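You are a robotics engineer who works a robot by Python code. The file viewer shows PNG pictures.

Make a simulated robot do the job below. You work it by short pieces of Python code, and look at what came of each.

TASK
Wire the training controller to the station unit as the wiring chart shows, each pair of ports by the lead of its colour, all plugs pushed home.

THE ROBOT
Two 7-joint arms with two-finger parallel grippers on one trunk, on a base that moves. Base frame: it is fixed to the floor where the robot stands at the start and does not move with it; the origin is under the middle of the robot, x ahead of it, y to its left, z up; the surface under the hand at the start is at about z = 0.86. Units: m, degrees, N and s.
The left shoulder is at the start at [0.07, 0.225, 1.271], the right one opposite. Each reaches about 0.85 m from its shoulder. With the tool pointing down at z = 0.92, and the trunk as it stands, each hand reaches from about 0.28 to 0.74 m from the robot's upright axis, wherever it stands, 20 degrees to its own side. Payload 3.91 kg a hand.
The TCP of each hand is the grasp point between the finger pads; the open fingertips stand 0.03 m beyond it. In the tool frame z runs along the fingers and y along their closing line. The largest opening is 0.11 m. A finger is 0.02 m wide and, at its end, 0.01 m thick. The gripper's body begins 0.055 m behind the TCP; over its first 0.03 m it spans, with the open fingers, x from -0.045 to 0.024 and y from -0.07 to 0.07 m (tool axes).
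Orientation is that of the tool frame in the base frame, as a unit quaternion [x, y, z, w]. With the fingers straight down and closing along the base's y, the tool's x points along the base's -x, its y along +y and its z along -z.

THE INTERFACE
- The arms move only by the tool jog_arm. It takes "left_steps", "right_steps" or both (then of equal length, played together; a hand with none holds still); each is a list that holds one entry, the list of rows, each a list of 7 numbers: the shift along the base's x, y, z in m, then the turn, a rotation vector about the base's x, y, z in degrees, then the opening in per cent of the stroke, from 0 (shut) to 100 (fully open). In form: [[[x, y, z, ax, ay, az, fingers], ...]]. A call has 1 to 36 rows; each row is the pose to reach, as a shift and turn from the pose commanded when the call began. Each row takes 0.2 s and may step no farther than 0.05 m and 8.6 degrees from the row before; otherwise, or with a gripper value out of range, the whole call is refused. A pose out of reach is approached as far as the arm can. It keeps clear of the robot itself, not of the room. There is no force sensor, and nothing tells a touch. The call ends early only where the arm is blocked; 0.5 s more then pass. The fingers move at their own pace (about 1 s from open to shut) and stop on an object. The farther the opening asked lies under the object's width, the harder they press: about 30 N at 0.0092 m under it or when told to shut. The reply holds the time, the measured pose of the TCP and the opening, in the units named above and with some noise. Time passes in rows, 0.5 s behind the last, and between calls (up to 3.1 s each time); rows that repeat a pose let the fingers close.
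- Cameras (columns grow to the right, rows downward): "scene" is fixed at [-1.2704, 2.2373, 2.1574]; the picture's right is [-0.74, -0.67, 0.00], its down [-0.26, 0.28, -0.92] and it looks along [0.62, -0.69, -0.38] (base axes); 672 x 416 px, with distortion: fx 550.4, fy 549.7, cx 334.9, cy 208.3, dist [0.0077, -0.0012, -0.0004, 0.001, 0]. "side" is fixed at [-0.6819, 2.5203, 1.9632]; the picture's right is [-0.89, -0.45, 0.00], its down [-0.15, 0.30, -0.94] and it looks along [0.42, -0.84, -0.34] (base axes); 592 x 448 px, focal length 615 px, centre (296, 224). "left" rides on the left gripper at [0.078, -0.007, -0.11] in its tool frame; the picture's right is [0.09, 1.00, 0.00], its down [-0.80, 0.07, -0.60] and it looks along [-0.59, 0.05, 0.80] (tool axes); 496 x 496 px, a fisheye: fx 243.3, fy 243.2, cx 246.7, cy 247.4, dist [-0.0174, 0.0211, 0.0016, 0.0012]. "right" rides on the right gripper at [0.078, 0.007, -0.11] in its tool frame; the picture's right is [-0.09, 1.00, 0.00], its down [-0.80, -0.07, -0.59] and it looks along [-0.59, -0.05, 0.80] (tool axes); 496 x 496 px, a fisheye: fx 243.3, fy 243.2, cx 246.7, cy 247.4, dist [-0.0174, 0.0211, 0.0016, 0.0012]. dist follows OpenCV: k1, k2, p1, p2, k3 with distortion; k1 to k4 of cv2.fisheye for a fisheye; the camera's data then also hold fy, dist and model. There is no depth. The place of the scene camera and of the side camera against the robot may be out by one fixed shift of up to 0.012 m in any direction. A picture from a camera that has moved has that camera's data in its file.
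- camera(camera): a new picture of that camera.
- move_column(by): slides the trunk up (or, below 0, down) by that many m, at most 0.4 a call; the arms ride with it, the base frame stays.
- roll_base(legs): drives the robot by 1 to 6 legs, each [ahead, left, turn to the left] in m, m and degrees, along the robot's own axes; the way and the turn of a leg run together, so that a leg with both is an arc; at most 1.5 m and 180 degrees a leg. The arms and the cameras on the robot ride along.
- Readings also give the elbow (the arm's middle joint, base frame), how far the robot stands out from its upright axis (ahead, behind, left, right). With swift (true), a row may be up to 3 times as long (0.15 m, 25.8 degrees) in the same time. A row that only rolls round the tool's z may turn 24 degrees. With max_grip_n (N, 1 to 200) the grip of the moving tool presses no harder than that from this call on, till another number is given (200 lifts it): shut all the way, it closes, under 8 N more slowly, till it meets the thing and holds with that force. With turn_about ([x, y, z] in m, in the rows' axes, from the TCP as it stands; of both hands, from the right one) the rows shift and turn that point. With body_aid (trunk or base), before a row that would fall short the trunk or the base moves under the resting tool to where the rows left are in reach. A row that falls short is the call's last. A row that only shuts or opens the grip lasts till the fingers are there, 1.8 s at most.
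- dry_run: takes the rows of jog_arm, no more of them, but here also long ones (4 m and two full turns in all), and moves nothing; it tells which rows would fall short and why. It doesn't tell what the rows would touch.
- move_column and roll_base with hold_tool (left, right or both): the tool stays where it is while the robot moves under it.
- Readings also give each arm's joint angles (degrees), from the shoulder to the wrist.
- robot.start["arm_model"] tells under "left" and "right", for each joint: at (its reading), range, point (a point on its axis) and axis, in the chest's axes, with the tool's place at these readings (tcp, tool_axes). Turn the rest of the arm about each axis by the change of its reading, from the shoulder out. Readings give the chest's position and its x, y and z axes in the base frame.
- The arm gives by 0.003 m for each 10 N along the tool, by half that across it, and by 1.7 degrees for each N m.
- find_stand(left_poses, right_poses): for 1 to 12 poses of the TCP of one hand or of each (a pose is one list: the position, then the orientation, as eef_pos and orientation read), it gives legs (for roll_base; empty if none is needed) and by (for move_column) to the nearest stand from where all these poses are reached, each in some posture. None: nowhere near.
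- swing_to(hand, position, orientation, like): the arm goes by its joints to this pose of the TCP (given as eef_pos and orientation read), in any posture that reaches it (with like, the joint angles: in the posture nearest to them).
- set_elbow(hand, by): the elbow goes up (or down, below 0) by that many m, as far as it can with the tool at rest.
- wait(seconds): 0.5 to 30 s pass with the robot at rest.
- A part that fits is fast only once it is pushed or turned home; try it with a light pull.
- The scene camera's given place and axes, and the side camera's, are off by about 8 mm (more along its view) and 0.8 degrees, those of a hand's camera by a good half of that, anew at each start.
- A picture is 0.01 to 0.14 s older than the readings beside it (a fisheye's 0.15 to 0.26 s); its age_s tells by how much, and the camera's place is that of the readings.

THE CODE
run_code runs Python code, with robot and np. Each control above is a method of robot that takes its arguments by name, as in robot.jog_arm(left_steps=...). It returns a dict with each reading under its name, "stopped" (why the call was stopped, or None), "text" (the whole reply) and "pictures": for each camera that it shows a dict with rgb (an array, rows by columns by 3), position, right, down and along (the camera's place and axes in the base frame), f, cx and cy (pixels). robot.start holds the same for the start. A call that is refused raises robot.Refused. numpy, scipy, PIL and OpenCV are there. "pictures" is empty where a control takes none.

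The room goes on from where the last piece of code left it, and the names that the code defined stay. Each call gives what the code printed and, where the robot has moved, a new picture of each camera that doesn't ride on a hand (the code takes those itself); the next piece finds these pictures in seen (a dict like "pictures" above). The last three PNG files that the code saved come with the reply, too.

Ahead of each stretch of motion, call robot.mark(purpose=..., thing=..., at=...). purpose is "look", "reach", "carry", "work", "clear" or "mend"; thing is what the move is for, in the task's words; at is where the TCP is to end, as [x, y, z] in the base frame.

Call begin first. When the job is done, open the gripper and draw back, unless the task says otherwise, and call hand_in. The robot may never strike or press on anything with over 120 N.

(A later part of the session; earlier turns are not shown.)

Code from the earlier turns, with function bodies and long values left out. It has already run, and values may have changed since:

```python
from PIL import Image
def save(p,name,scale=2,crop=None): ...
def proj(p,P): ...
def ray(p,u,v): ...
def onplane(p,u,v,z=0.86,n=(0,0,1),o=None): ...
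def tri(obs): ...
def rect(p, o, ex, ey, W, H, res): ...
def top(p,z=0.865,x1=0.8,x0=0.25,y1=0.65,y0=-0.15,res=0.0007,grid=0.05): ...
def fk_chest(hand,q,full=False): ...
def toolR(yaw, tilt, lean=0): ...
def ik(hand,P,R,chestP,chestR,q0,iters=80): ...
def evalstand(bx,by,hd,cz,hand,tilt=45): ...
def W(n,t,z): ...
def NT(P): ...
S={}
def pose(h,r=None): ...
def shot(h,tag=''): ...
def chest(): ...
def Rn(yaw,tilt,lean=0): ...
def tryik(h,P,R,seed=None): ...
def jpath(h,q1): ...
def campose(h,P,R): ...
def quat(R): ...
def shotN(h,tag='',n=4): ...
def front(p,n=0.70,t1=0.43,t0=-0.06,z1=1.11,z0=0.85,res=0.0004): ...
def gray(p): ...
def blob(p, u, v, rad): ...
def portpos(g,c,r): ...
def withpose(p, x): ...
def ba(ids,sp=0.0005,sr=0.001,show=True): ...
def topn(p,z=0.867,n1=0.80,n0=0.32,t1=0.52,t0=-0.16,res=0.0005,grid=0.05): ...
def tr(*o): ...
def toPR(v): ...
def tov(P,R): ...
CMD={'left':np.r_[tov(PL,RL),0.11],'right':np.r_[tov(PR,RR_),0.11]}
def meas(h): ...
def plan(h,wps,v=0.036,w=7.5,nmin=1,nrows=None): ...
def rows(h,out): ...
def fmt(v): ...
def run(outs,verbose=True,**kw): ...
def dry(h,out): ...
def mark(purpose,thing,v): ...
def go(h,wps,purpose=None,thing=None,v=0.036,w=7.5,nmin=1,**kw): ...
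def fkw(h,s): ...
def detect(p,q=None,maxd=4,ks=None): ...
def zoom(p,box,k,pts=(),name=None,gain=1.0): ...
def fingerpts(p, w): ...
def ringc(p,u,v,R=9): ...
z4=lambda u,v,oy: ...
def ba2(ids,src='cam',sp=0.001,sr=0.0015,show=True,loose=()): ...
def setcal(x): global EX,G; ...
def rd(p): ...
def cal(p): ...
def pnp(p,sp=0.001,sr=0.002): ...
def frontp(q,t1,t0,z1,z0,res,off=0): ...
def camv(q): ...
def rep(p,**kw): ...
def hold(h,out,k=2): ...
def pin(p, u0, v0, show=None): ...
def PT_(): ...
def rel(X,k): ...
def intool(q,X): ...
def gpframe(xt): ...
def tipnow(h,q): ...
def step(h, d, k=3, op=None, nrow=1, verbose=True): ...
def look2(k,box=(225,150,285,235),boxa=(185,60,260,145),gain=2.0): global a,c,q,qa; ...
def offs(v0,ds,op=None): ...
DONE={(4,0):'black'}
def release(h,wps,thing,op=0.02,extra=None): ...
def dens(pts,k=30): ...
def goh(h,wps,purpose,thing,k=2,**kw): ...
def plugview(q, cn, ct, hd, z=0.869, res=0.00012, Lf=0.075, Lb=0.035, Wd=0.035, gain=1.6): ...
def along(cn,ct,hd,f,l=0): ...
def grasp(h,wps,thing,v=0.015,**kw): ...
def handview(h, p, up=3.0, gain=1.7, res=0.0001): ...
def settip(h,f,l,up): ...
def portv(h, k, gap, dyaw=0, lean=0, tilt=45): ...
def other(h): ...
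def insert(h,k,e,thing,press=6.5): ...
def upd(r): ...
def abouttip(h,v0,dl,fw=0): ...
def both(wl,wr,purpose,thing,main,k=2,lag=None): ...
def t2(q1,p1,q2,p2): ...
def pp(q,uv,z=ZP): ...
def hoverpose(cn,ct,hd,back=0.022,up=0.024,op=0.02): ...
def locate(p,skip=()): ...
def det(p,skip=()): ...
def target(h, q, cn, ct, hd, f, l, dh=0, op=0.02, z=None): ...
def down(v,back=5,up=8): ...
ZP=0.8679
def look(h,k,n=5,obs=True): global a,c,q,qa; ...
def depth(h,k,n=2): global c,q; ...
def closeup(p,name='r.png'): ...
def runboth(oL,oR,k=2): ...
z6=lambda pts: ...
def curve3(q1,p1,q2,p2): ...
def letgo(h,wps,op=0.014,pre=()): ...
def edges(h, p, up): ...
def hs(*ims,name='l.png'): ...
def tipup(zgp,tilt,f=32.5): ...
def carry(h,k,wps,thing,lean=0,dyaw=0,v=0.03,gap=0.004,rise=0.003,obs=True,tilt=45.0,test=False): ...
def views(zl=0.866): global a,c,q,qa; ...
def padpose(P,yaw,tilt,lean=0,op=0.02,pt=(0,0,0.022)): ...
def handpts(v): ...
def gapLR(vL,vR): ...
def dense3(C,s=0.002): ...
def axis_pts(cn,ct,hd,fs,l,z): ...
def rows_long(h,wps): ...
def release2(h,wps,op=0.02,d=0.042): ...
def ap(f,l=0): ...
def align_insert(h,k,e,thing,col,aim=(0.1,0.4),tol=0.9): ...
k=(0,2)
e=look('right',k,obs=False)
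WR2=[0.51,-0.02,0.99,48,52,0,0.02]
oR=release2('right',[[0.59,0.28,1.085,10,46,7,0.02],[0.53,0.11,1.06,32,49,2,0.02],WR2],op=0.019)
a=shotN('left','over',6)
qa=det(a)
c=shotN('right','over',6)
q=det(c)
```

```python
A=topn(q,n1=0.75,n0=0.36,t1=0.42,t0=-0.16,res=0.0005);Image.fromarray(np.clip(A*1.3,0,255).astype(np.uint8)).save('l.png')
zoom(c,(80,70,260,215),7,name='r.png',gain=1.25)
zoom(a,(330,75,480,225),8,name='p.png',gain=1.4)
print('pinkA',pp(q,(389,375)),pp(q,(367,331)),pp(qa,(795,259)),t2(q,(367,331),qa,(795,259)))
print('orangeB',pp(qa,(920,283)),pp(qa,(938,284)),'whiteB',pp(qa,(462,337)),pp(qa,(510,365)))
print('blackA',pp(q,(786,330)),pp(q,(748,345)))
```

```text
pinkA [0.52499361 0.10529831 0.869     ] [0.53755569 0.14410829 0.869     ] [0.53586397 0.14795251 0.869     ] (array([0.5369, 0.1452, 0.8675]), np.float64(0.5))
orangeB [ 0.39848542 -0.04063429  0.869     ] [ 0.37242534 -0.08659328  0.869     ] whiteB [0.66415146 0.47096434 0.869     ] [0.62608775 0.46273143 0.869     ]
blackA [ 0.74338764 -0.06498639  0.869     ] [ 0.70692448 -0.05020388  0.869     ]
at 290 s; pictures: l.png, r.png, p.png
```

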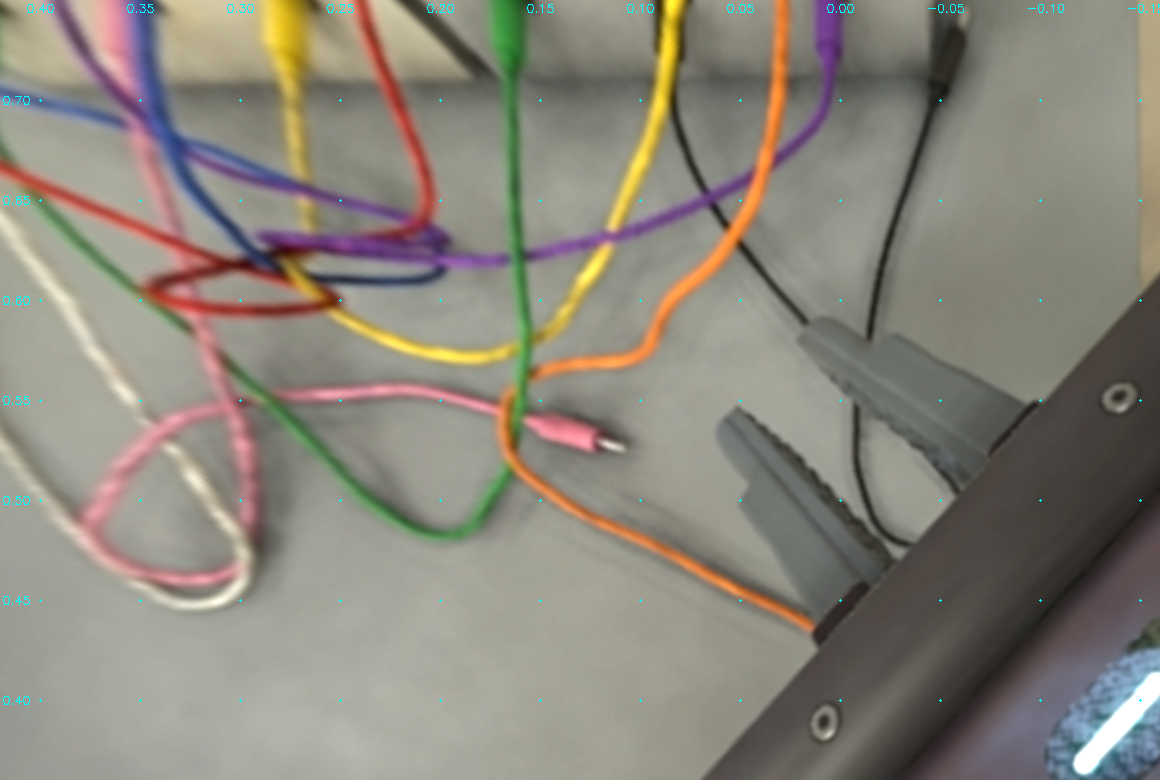

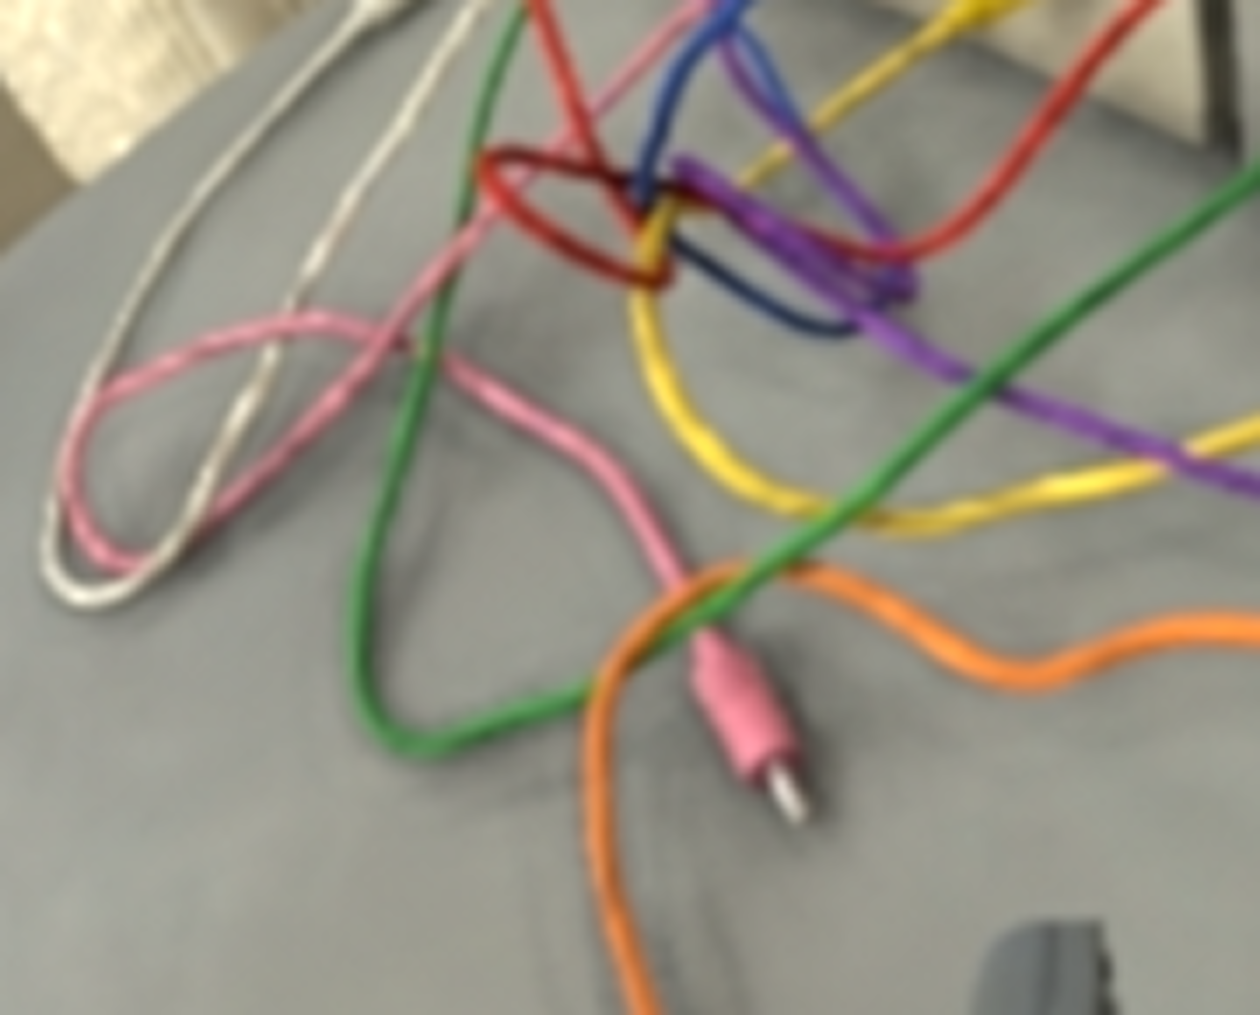

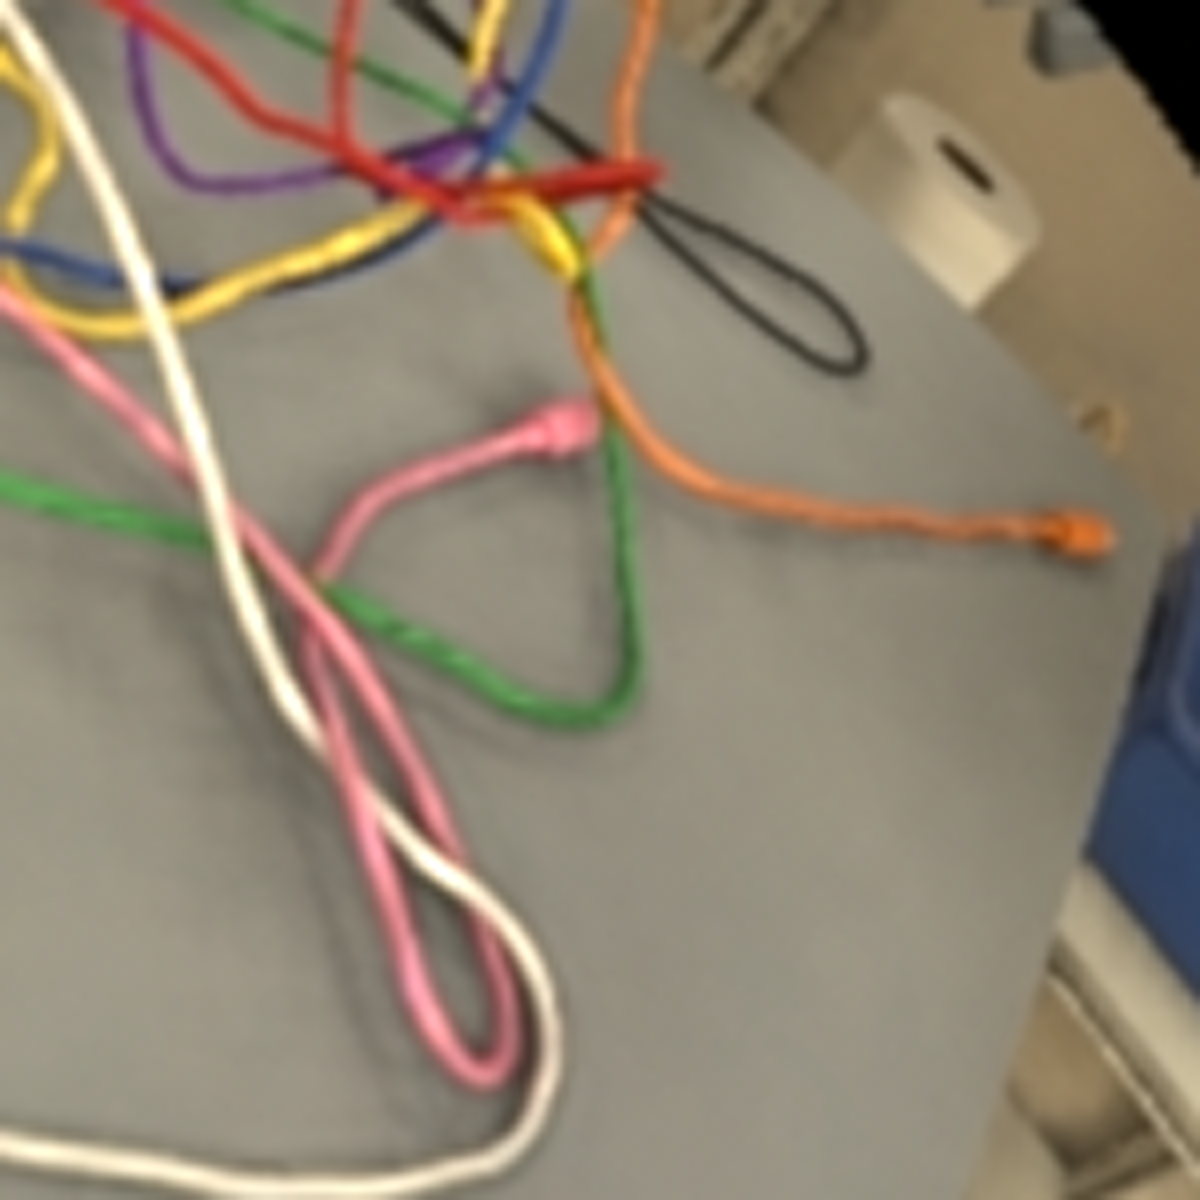

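```python
R7=lambda pts:[((80+(u+.5)/7)*2-.5,(70+(v+.5)/7)*2-.5) for u,v in pts]
L8=lambda pts:[((330+(u+.5)/8)*2-.5,(75+(v+.5)/8)*2-.5) for u,v in pts]
print('pink A leg');Cp=curve3(qa,L8([(320,575),(312,640),(328,720),(350,800),(375,880),(405,980),(440,1050),(480,1078)]),q,R7([(500,395),(450,368),(390,335),(320,320),(250,333),(170,362),(105,400),(75,450),(68,490),(80,530),(110,560)]))
print('pink IN3 leg');Cp2=curve3(qa,L8([(20,310),(130,420),(250,540),(330,630),(390,720),(440,830),(490,930),(510,1010)]),q,R7([(700,10),(600,110),(500,200),(440,270),(385,335),(330,405),(260,470),(200,530),(150,565)]))
print('white');Cw=curve3(qa,L8([(70,110),(140,260),(190,420),(230,560),(280,680),(330,755),(400,835),(480,895),(540,975),(552,1060),(520,1140)]),q,R7([(480,5),(400,130),(340,220),(290,310),(250,400),(205,490),(170,555),(120,595),(80,602),(50,560),(52,500)]))
print('green');Cg=curve3(qa,L8([(100,520),(200,535),(360,610),(450,660),(560,718),(620,700),(635,620),(620,480),(595,320),(560,210),(470,120)]),q,R7([(470,170),(440,310),(400,460),(365,590),(358,680),(385,738),(430,748),(520,715),(600,690),(720,605),(860,500),(1000,380),(1130,265)]))
print('red');Crr=curve3(qa,[(610,82),(640,110),(680,145),(720,178),(750,190),(775,202),(800,198),(822,193)],q,[(292,4),(283,15),(290,50),(303,100),(318,150),(333,195),(350,218),(325,212),(302,192),(305,184)])
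```

```text
pink A leg
[0.5514 0.2588 0.8718] 0.1
[0.5426 0.2904 0.8831] 0.1
[0.5297 0.3098 0.8872] 0.1
[0.5167 0.3225 0.8874] 0.1
[0.5037 0.333  0.8869] 0.1
[0.4873 0.344  0.8848] 0.1
[0.4734 0.3451 0.8797] 0.1
[0.4625 0.3364 0.8732] 0.1
pink IN3 leg
[0.629  0.2876 0.8987] 0.3
[0.5979 0.2875 0.8934] 0.2
[0.5651 0.285  0.8876] 0.2
[0.5415 0.2833 0.8825] 0.2
[0.5202 0.2842 0.8763] 0.1
[0.4978 0.2913 0.8702] 0.1
[0.4764 0.2971 0.8658] 0.1
[0.4651 0.3059 0.862 ] 1.2
white
[0.619 0.297 0.944] 10.4
[0.6069 0.2995 0.9351] 1.3
[0.5842 0.3059 0.9182] 0.2
[0.5628 0.3125 0.9034] 0.1
[0.5417 0.3151 0.891 ] 0.2
[0.5251 0.3123 0.8829] 0.2
[0.5041 0.3059 0.8746] 0.2
[0.4833 0.2968 0.8704] 0.1
[0.4626 0.2962 0.8665] 0.1
[0.4499 0.3094 0.8648] 0.1
[0.4458 0.3278 0.8604] 0.4
green
[0.5878 0.311  0.8874] 0.1
[0.5725 0.2928 0.886 ] 0.2
[0.5416 0.1979 0.8223] 0.1
[0.5169 0.1982 0.8311] 0.1
[0.4907 0.2251 0.8637] 0.1
[0.4823 0.2068 0.8669] 0.1
[0.4929 0.2057 0.886 ] 0.1
[0.5169 0.2061 0.9115] 0.2
[0.5426 0.2067 0.9384] 0.2
[0.5685 0.1213 0.9105] 0.1
[0.5991 0.1206 0.9139] 0.2
red
[0.6702 0.3597 1.025 ] 1.0
[0.6528 0.3496 1.0137] 0.2
[0.634  0.3173 0.9893] 0.2
[0.6116 0.2754 0.9619] 0.2
[0.5951 0.2413 0.9505] 0.2
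[0.5782 0.2058 0.9372] 0.1
[0.5665 0.1711 0.9392] 0.1
[0.5542 0.1673 0.9563] 0.1
at 290 s; pictures: none, as the robot has not moved
```

```python
print('green EARTH leg');Cg2=curve3(qa,L8([(635,640),(628,560),(620,480),(608,400),(595,320),(580,255)]),q,R7([(450,745),(520,715),(600,690),(660,645),(720,605),(790,550),(860,500),(930,440)]))
print('orange');Co2=curve3(qa,L8([(620,215),(595,255),(575,310),(595,370),(640,435),(700,483),(800,508)]),q,R7([(1020,678),(900,615),(800,572),(730,572),(660,620),(605,690),(595,790),(610,900),(650,1010)]))
PC=(0.5325,0.131,-107)
def ap(f,l=0): return list(along(*PC,f,l))
wps=[[0.505,0.41,0.985,-70,49,0,0.02],[0.475,0.27,0.935,-90,47,0,0.019],[0.495,0.20,0.89,-95,47,0,0.018],[0.535,0.188,0.878,-98,47,0,0.018],ap(-50,0)+[0.869,-102,45,0,0.018],ap(-28)+[0.868,-106,45,0,0.018]]
o=plan('left',wps,v=0.026,w=7);print(len(o),dry('left',np.vstack([o,[ap(-6)+[0.8655,-107,45,0,0.018]]])))
for v_ in o[-9:]: print(fmt(v_))
```

```text
green EARTH leg
[0.4885 0.1817 0.8656] 0.6
[0.5009 0.169  0.8732] 0.1
[0.5148 0.1536 0.8796] 0.1
[0.5295 0.1433 0.8889] 0.1
[0.5447 0.1329 0.8985] 0.1
[0.5576 0.1256 0.9063] 0.1
orange
[0.5581 0.0859 0.9039] 0.1
[0.5557 0.1088 0.9007] 0.1
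[0.55   0.1327 0.8966] 0.1
[0.5366 0.1445 0.8936] 0.1
[0.5184 0.1459 0.8893] 0.2
[0.4986 0.129  0.8816] 0.1
[0.4773 0.0942 0.8794] 2.9
21 every row is in reach
[0.4750 0.2724 0.9362 | -89.8 47.0 0.0 | 0.0190]
[0.4765 0.2506 0.9246 | -91.4 47.0 0.0 | 0.0187]
[0.4808 0.2298 0.9117 | -92.7 47.0 0.0 | 0.0184]
[0.4880 0.2103 0.8982 | -93.9 47.0 0.0 | 0.0181]
[0.5032 0.1962 0.8864 | -95.7 47.0 0.0 | 0.0180]
[0.5268 0.1909 0.8809 | -97.1 47.0 0.0 | 0.0180]
[0.5461 0.1813 0.8701 | -101.1 45.3 0.0 | 0.0180]
[0.5448 0.1654 0.8681 | -104.9 45.0 0.0 | 0.0180]
[0.5407 0.1578 0.8680 | -106.0 45.0 0.0 | 0.0180]
at 290 s; pictures: scene, side
```

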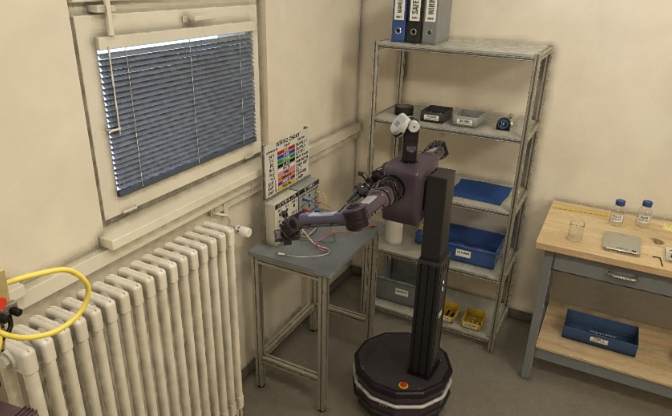

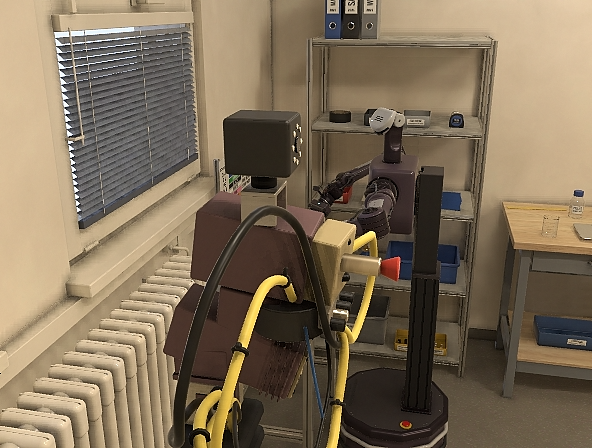

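```python
import inspect
print(fmt(CMD['left']),fmt(CMD['right']))
print(len(o),fmt(o[-1]))
views()
```

```text
[0.5550 0.5600 1.0000 | -48.0 52.0 0.0 | 0.0200] [0.5100 -0.0200 0.9900 | 48.0 52.0 0.0 | 0.0200]
21 [0.5407 0.1578 0.8680 | -106.0 45.0 0.0 | 0.0180]
left 3 ports rms 0.04 pnp [0.5567 0.5584 0.9998 | -48.0 51.5 -0.0 | 0.0000]
right 2 ports rms 0.03 pnp [0.5110 -0.0209 0.9888 | 47.8 52.0 -0.2 | 0.0000]
at 290 s; pictures: l.png, r.png
```

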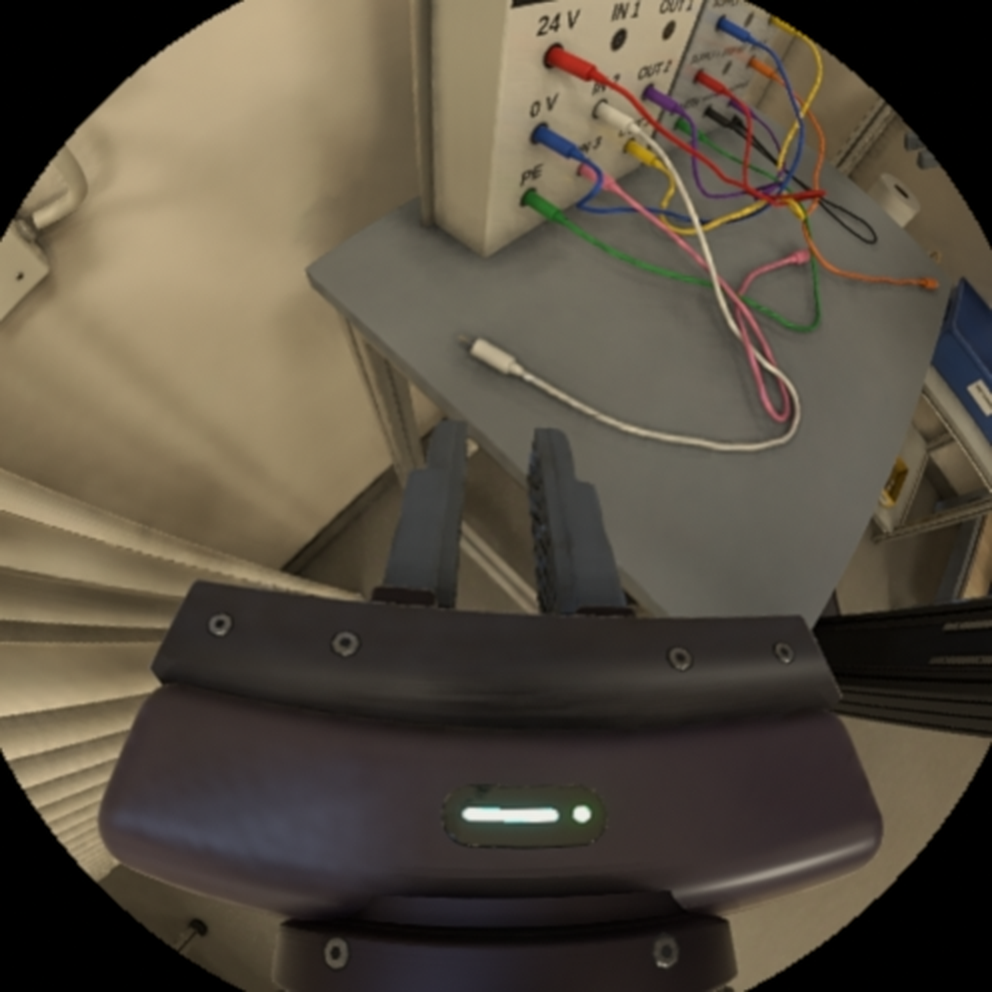

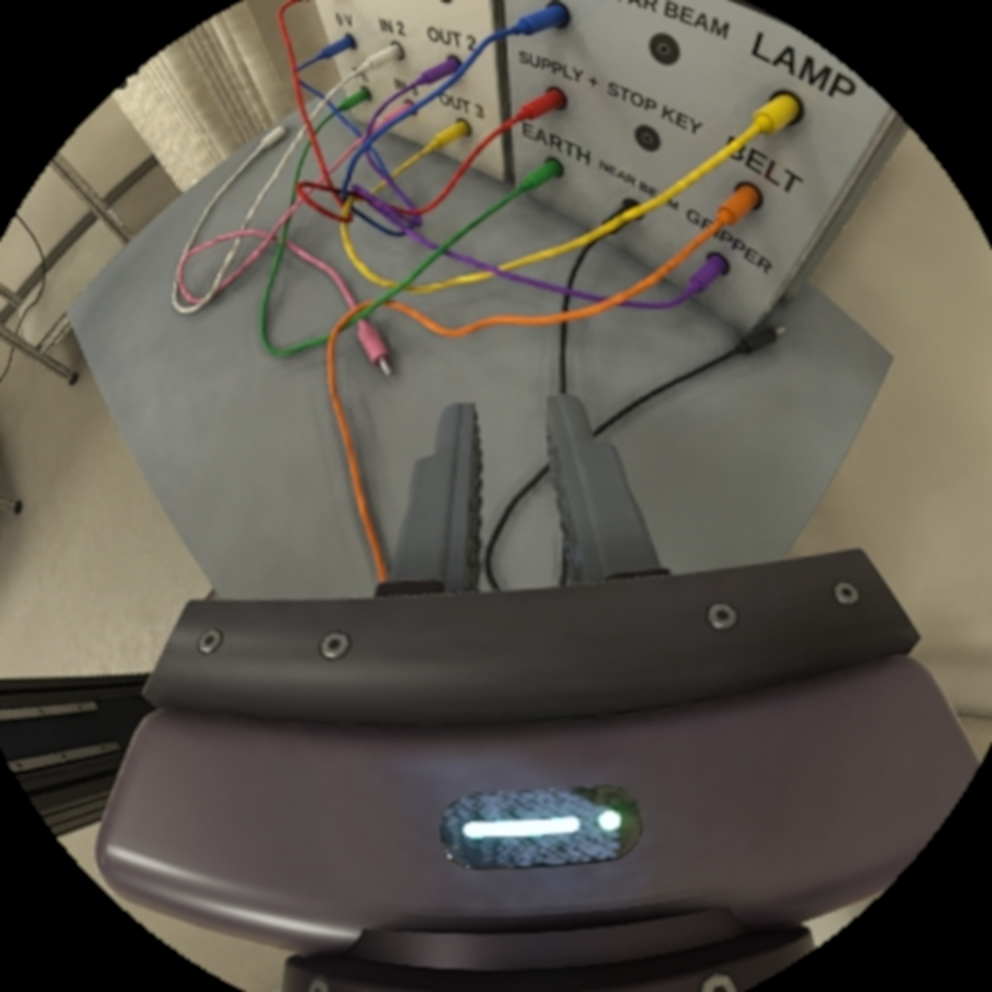

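```python
for v in o: print(fmt(v), round(gapLR(v,CMD['right']),3))
print(dry('left',o))
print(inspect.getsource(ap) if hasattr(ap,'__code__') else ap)
```

```text
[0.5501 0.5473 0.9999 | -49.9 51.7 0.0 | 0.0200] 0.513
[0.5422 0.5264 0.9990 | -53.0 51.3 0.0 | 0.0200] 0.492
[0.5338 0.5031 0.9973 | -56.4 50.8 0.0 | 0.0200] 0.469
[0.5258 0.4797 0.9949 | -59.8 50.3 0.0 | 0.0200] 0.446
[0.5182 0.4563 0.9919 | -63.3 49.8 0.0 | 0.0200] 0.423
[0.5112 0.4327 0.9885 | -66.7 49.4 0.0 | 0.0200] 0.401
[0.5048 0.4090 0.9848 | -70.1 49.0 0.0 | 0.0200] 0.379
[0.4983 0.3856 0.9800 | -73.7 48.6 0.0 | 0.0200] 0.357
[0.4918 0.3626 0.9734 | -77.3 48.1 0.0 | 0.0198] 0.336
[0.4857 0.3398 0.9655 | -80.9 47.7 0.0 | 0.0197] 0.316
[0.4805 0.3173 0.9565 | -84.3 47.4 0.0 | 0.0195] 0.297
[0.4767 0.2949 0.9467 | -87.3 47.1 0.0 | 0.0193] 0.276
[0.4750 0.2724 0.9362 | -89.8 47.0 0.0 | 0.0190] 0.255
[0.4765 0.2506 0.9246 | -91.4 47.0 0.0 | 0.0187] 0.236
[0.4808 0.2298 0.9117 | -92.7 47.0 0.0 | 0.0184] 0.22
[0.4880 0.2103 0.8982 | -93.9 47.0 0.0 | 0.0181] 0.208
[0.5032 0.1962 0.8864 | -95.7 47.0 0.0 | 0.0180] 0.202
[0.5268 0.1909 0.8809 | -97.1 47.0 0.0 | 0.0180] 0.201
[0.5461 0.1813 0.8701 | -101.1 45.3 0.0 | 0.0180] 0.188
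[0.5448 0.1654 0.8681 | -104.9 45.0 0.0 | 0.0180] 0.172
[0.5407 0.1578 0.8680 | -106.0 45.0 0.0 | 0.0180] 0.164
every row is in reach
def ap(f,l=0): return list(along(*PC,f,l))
at 290 s; pictures: scene, side
```

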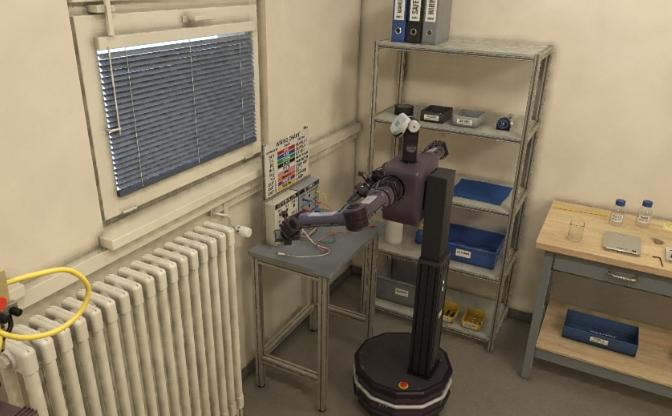

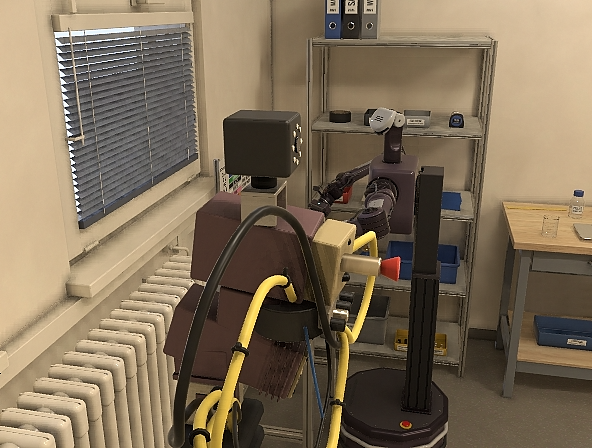

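```python
mark('reach','the pink lead',o[-1]); run({'left':hold('left',o,2)}); views()
im=plugview(qa,*PC,z=ZP,Lf=0.05); Image.fromarray(im).save('p.png')
```

```text
left 23 rows cmd [0.5407 0.1578 0.8680 | -106.0 45.0 0.0 | 0.0180] meas [0.5404 0.1567 0.8705 | -106.3 44.7 0.3 | 0.0185] q [69, 28, -92, 78, -50, 23, -147]
left 0 ports rms 0.00 pnp [0.5405 0.1567 0.8705 | -106.3 44.7 0.2 | 0.0000]
right 2 ports rms 0.05 pnp [0.5112 -0.0219 0.9882 | 48.0 52.1 -0.0 | 0.0000]
at 295 s; pictures: scene, side, l.png, r.png, p.png
```

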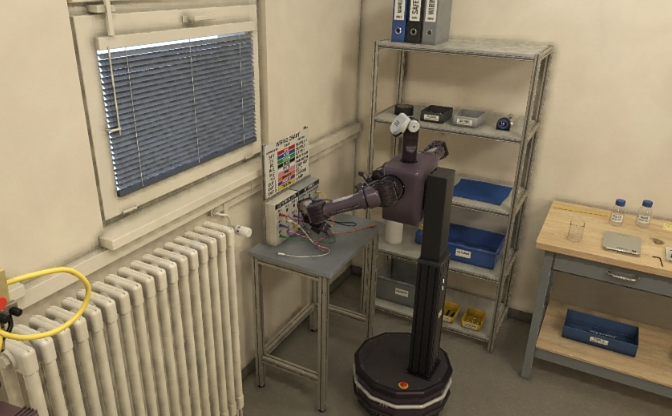

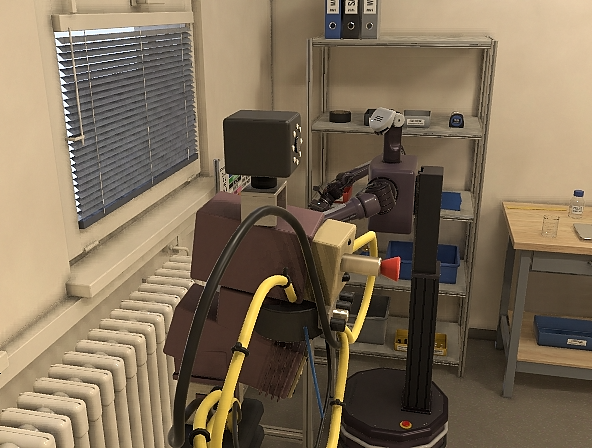

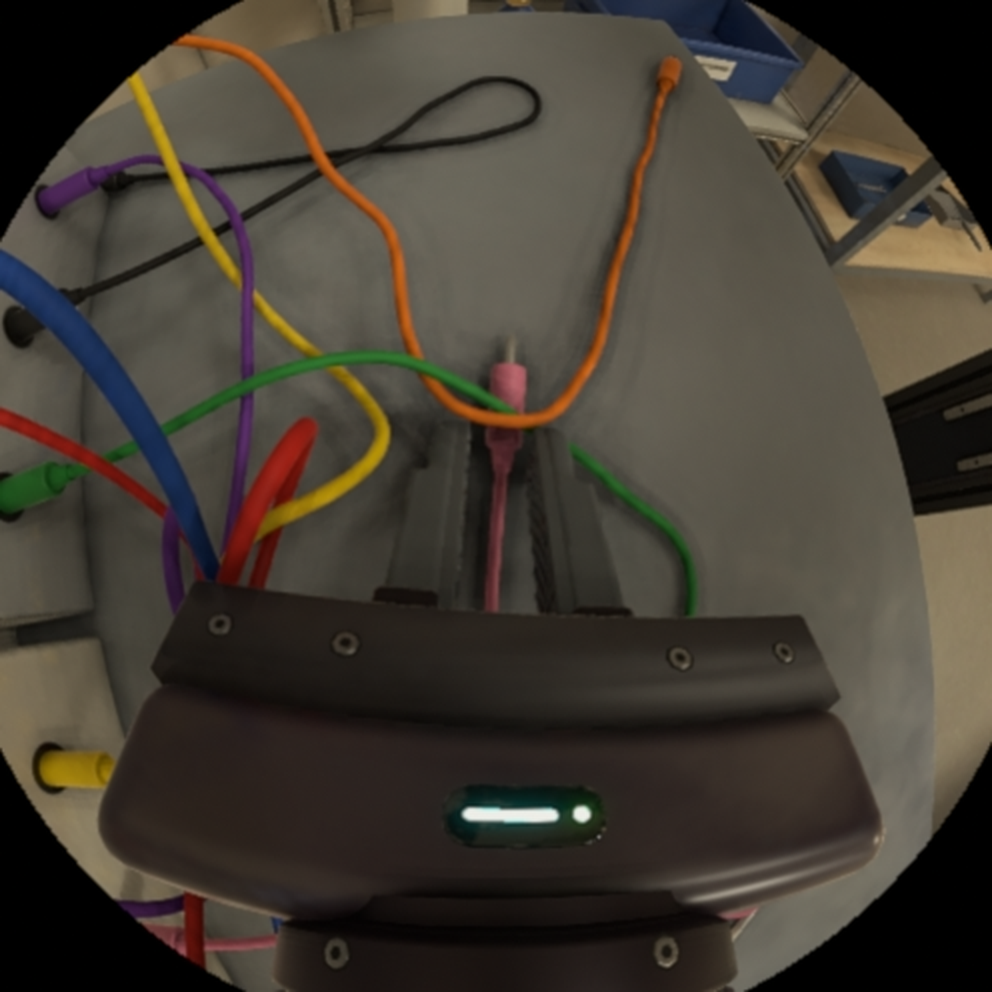

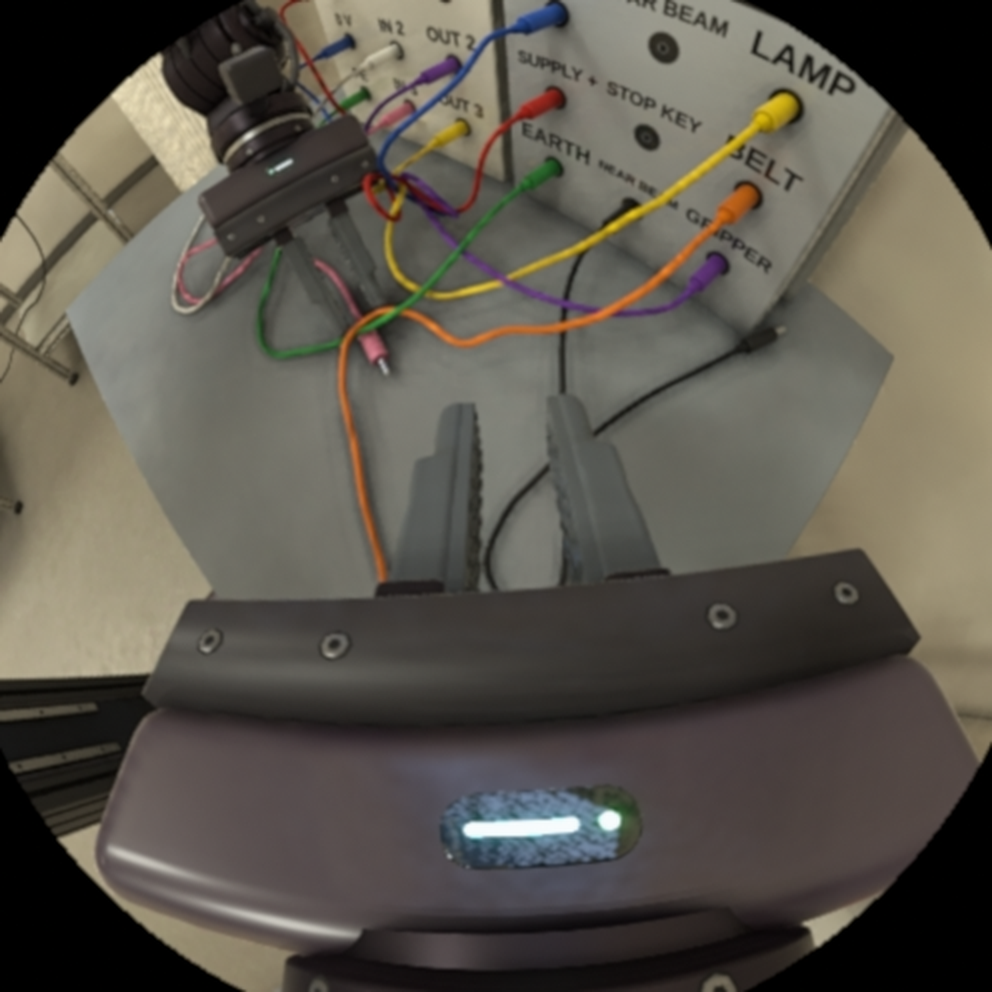

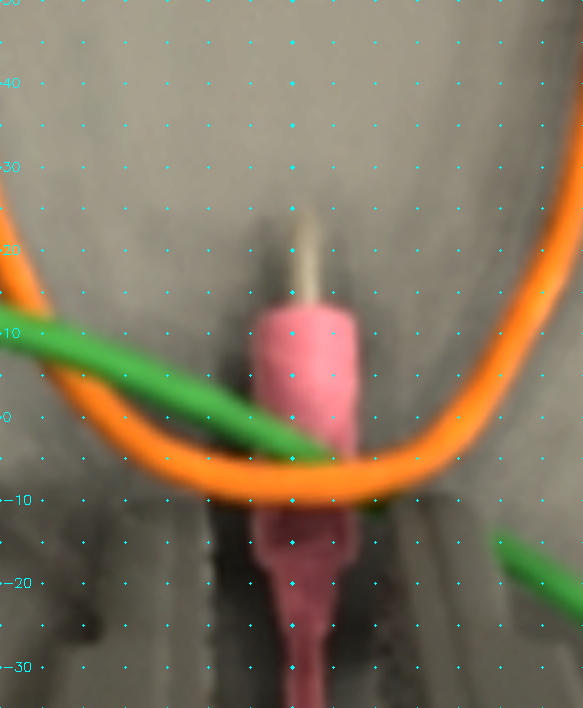

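```python
zoom(c,(90,80,220,200),8,name='r.png',gain=1.6); zoom(a,(170,150,350,310),6,name='l.png',gain=1.7)
print(np.round(S['left_joint angles'],1), [ (np.round(j['range'],0)) for j in robot.start['arm_model']['left']['joints']] if 'joints' in robot.start['arm_model']['left'] else robot.start['arm_model']['left'].keys())
print({k:S[k] for k in S if 'elbow' in k})
```

```text
[  69.3   28.3  -92.4   77.7  -50.1   23.1 -146.9] dict_keys(['at', 'range', 'point', 'axis', 'slides', 'tcp', 'tool_axes'])
{'left_elbow': [0.2496, 0.6111, 1.1752], 'right_elbow': [0.2093, -0.2947, 1.2695]}
at 295 s; pictures: r.png, l.png
```

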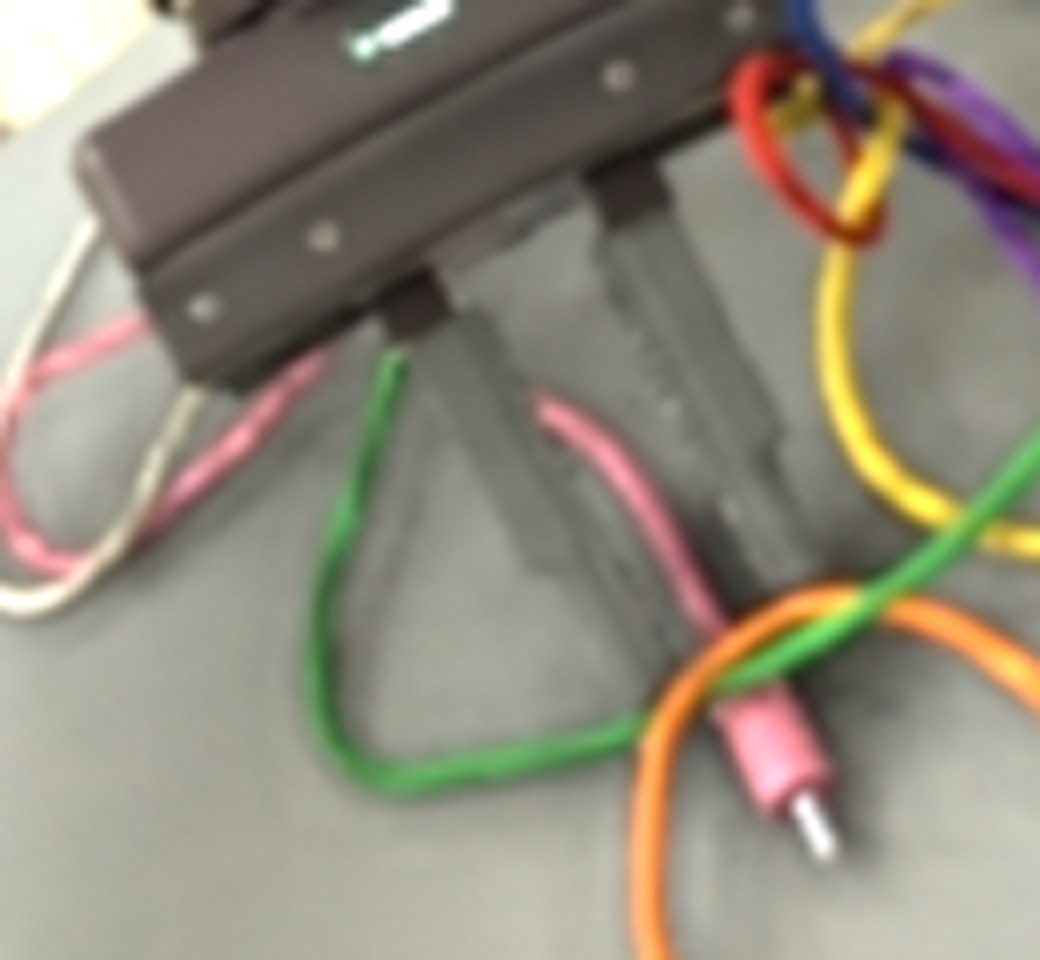

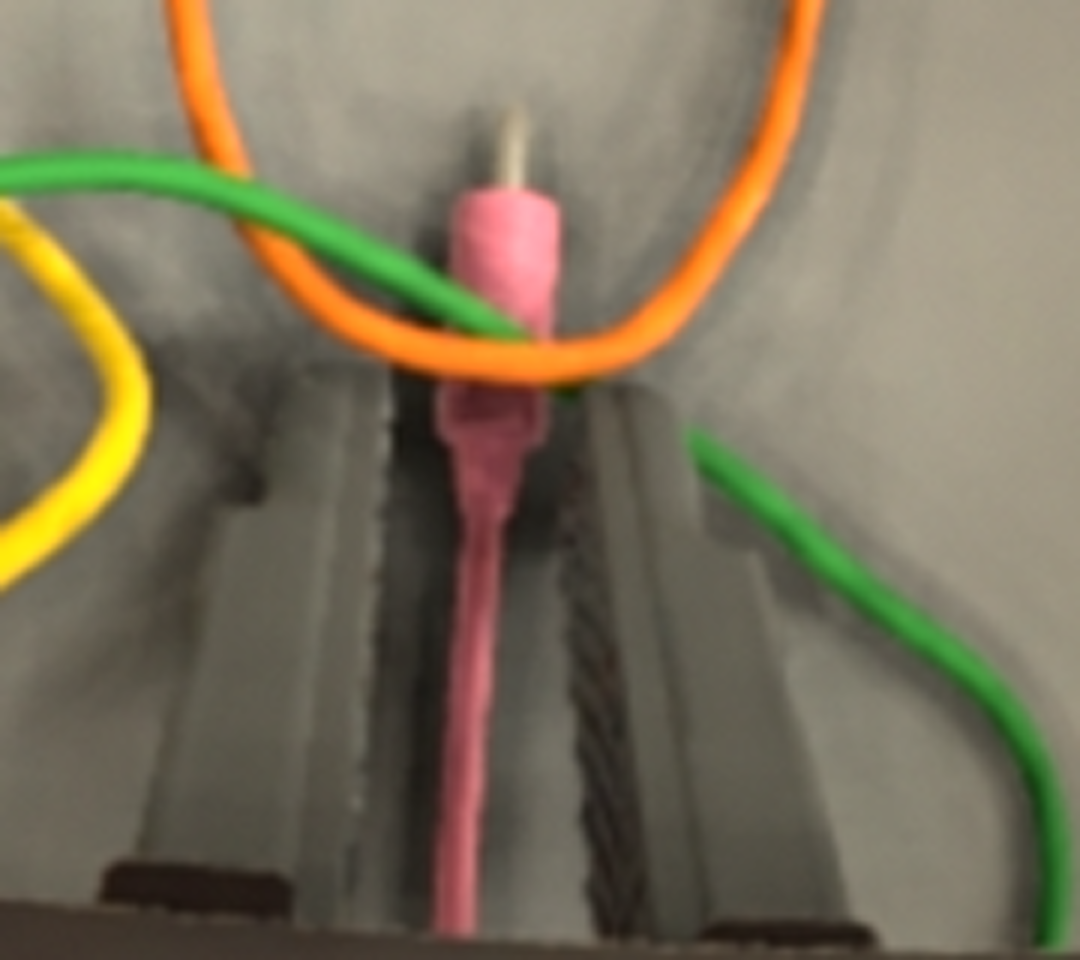

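```python
v=target('left',qa,*PC,25.3,-1.5,-0.5,op=0.017,z=0.8648);print(fmt(v))
n1,t1=along(v[0],v[1],v[3],-10)
p,q_=grasp('left',[[n1,t1,0.866,v[3],45,0,0.017],v],'the pink lead',v=0.01)
Image.fromarray(handview('left',p,1.8)).save('p.png'); views()
```

```text
[0.5334 0.1395 0.8648 | -107.5 45.0 0.0 | 0.0170]
left 6 rows cmd [0.5334 0.1395 0.8648 | -107.5 45.0 0.0 | 0.0000] meas [0.5346 0.1394 0.8670 | -107.6 44.9 0.1 | 0.0103] q [69, 26, -93, 77, -50, 23, -147]
left 0 ports rms 0.00 pnp [0.5346 0.1394 0.8670 | -107.6 44.9 0.1 | 0.0000]
left 0 ports rms 0.00 pnp [0.5346 0.1394 0.8670 | -107.6 44.9 0.1 | 0.0000]
right 2 ports rms 0.05 pnp [0.5111 -0.0220 0.9884 | 48.0 52.1 -0.0 | 0.0000]
at 297 s; pictures: scene, side, p.png, l.png, r.png
```

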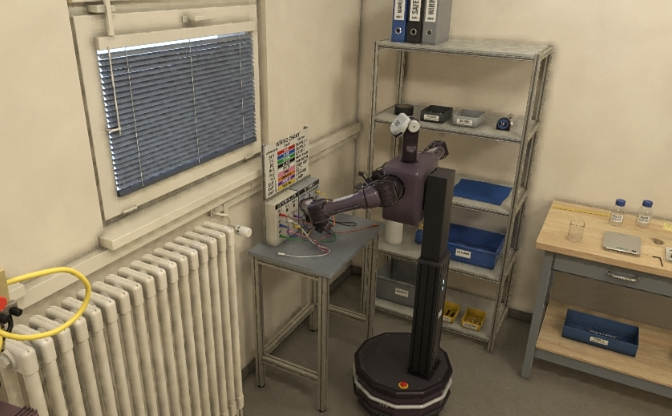

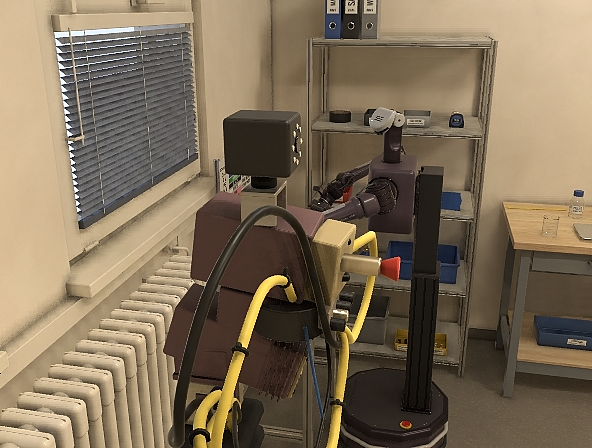

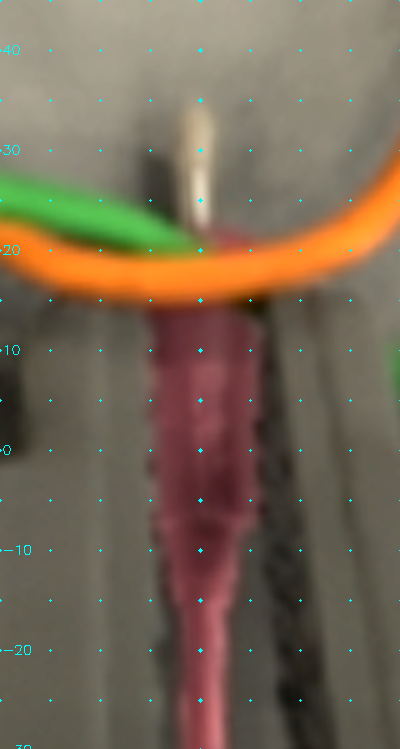

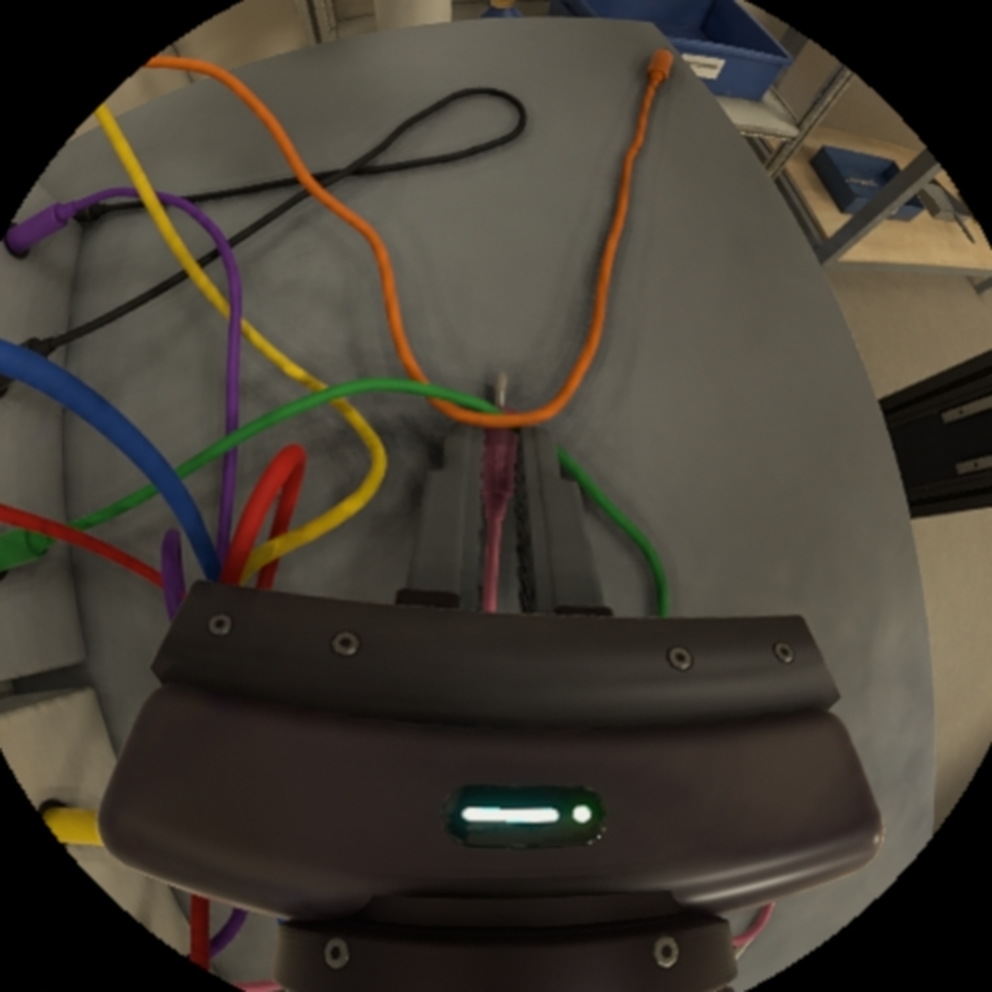

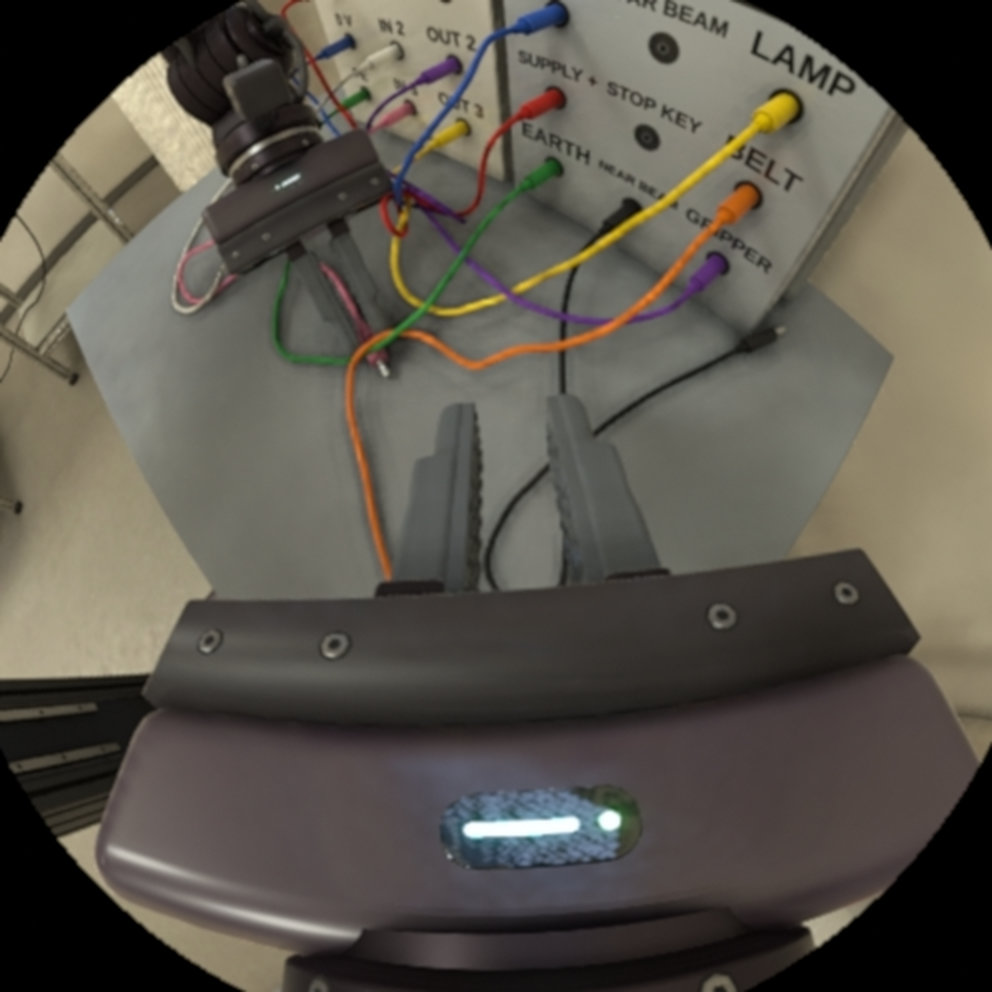

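```python
settip('left',34.5,0.3,1.0)
wl=[[0.5445,0.175,0.870,-107,45,0,0],[0.540,0.200,0.878,-103,45,0,0],[0.505,0.207,0.905,-93,45,0,0],[0.480,0.190,0.950,-70,45,0,0],[0.490,0.145,0.985,-38,45,-2,0],[0.535,0.095,0.995,-12,45,-5,0]]
oL=plan('left',wl,v=0.028)
PR3=[0.585,-0.105,0.975,55,52,0,0.02]
oR=plan('right',[PR3],v=0.02)
print(len(oL),dry('left',oL),len(oR),dry('right',oR))
for ln in (0,-5,-8):
    pv=portv('left',(4,1),0.004,lean=ln);print(ln,fmt(pv),round(gapLR(pv,PR3),3),round(gapLR(offs(pv,[(24,0,0)])[0],PR3),3), dry('left',np.vstack([oL[::2],oL[-1],pv,offs(pv,[(15,0,0),(34,0,0)])]))[:200])
print([round(gapLR(v,oR[min(i,len(oR)-1)]),3) for i,v in enumerate(oL)])
```

```text
17 every row is in reach 8 every row is in reach
0 [0.6757 0.0630 0.9656 | 0.7 45.0 0.0 | 0.0000] 0.081 0.085 every row is in reach
-5 [0.6757 0.0629 0.9657 | 0.7 45.0 -5.0 | 0.0000] 0.085 0.09 every row is in reach
-8 [0.6757 0.0629 0.9657 | 0.7 45.0 -8.0 | 0.0000] 0.087 0.094 every row is in reach
[np.float64(0.164), np.float64(0.196), np.float64(0.232), np.float64(0.244), np.float64(0.254), np.float64(0.264), np.float64(0.27), np.float64(0.269), np.float64(0.258), np.float64(0.247), np.float64(0.234), np.float64(0.222), np.float64(0.208), np.float64(0.193), np.float64(0.176), np.float64(0.164), np.float64(0.159)]
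at 297 s; pictures: scene, side
```

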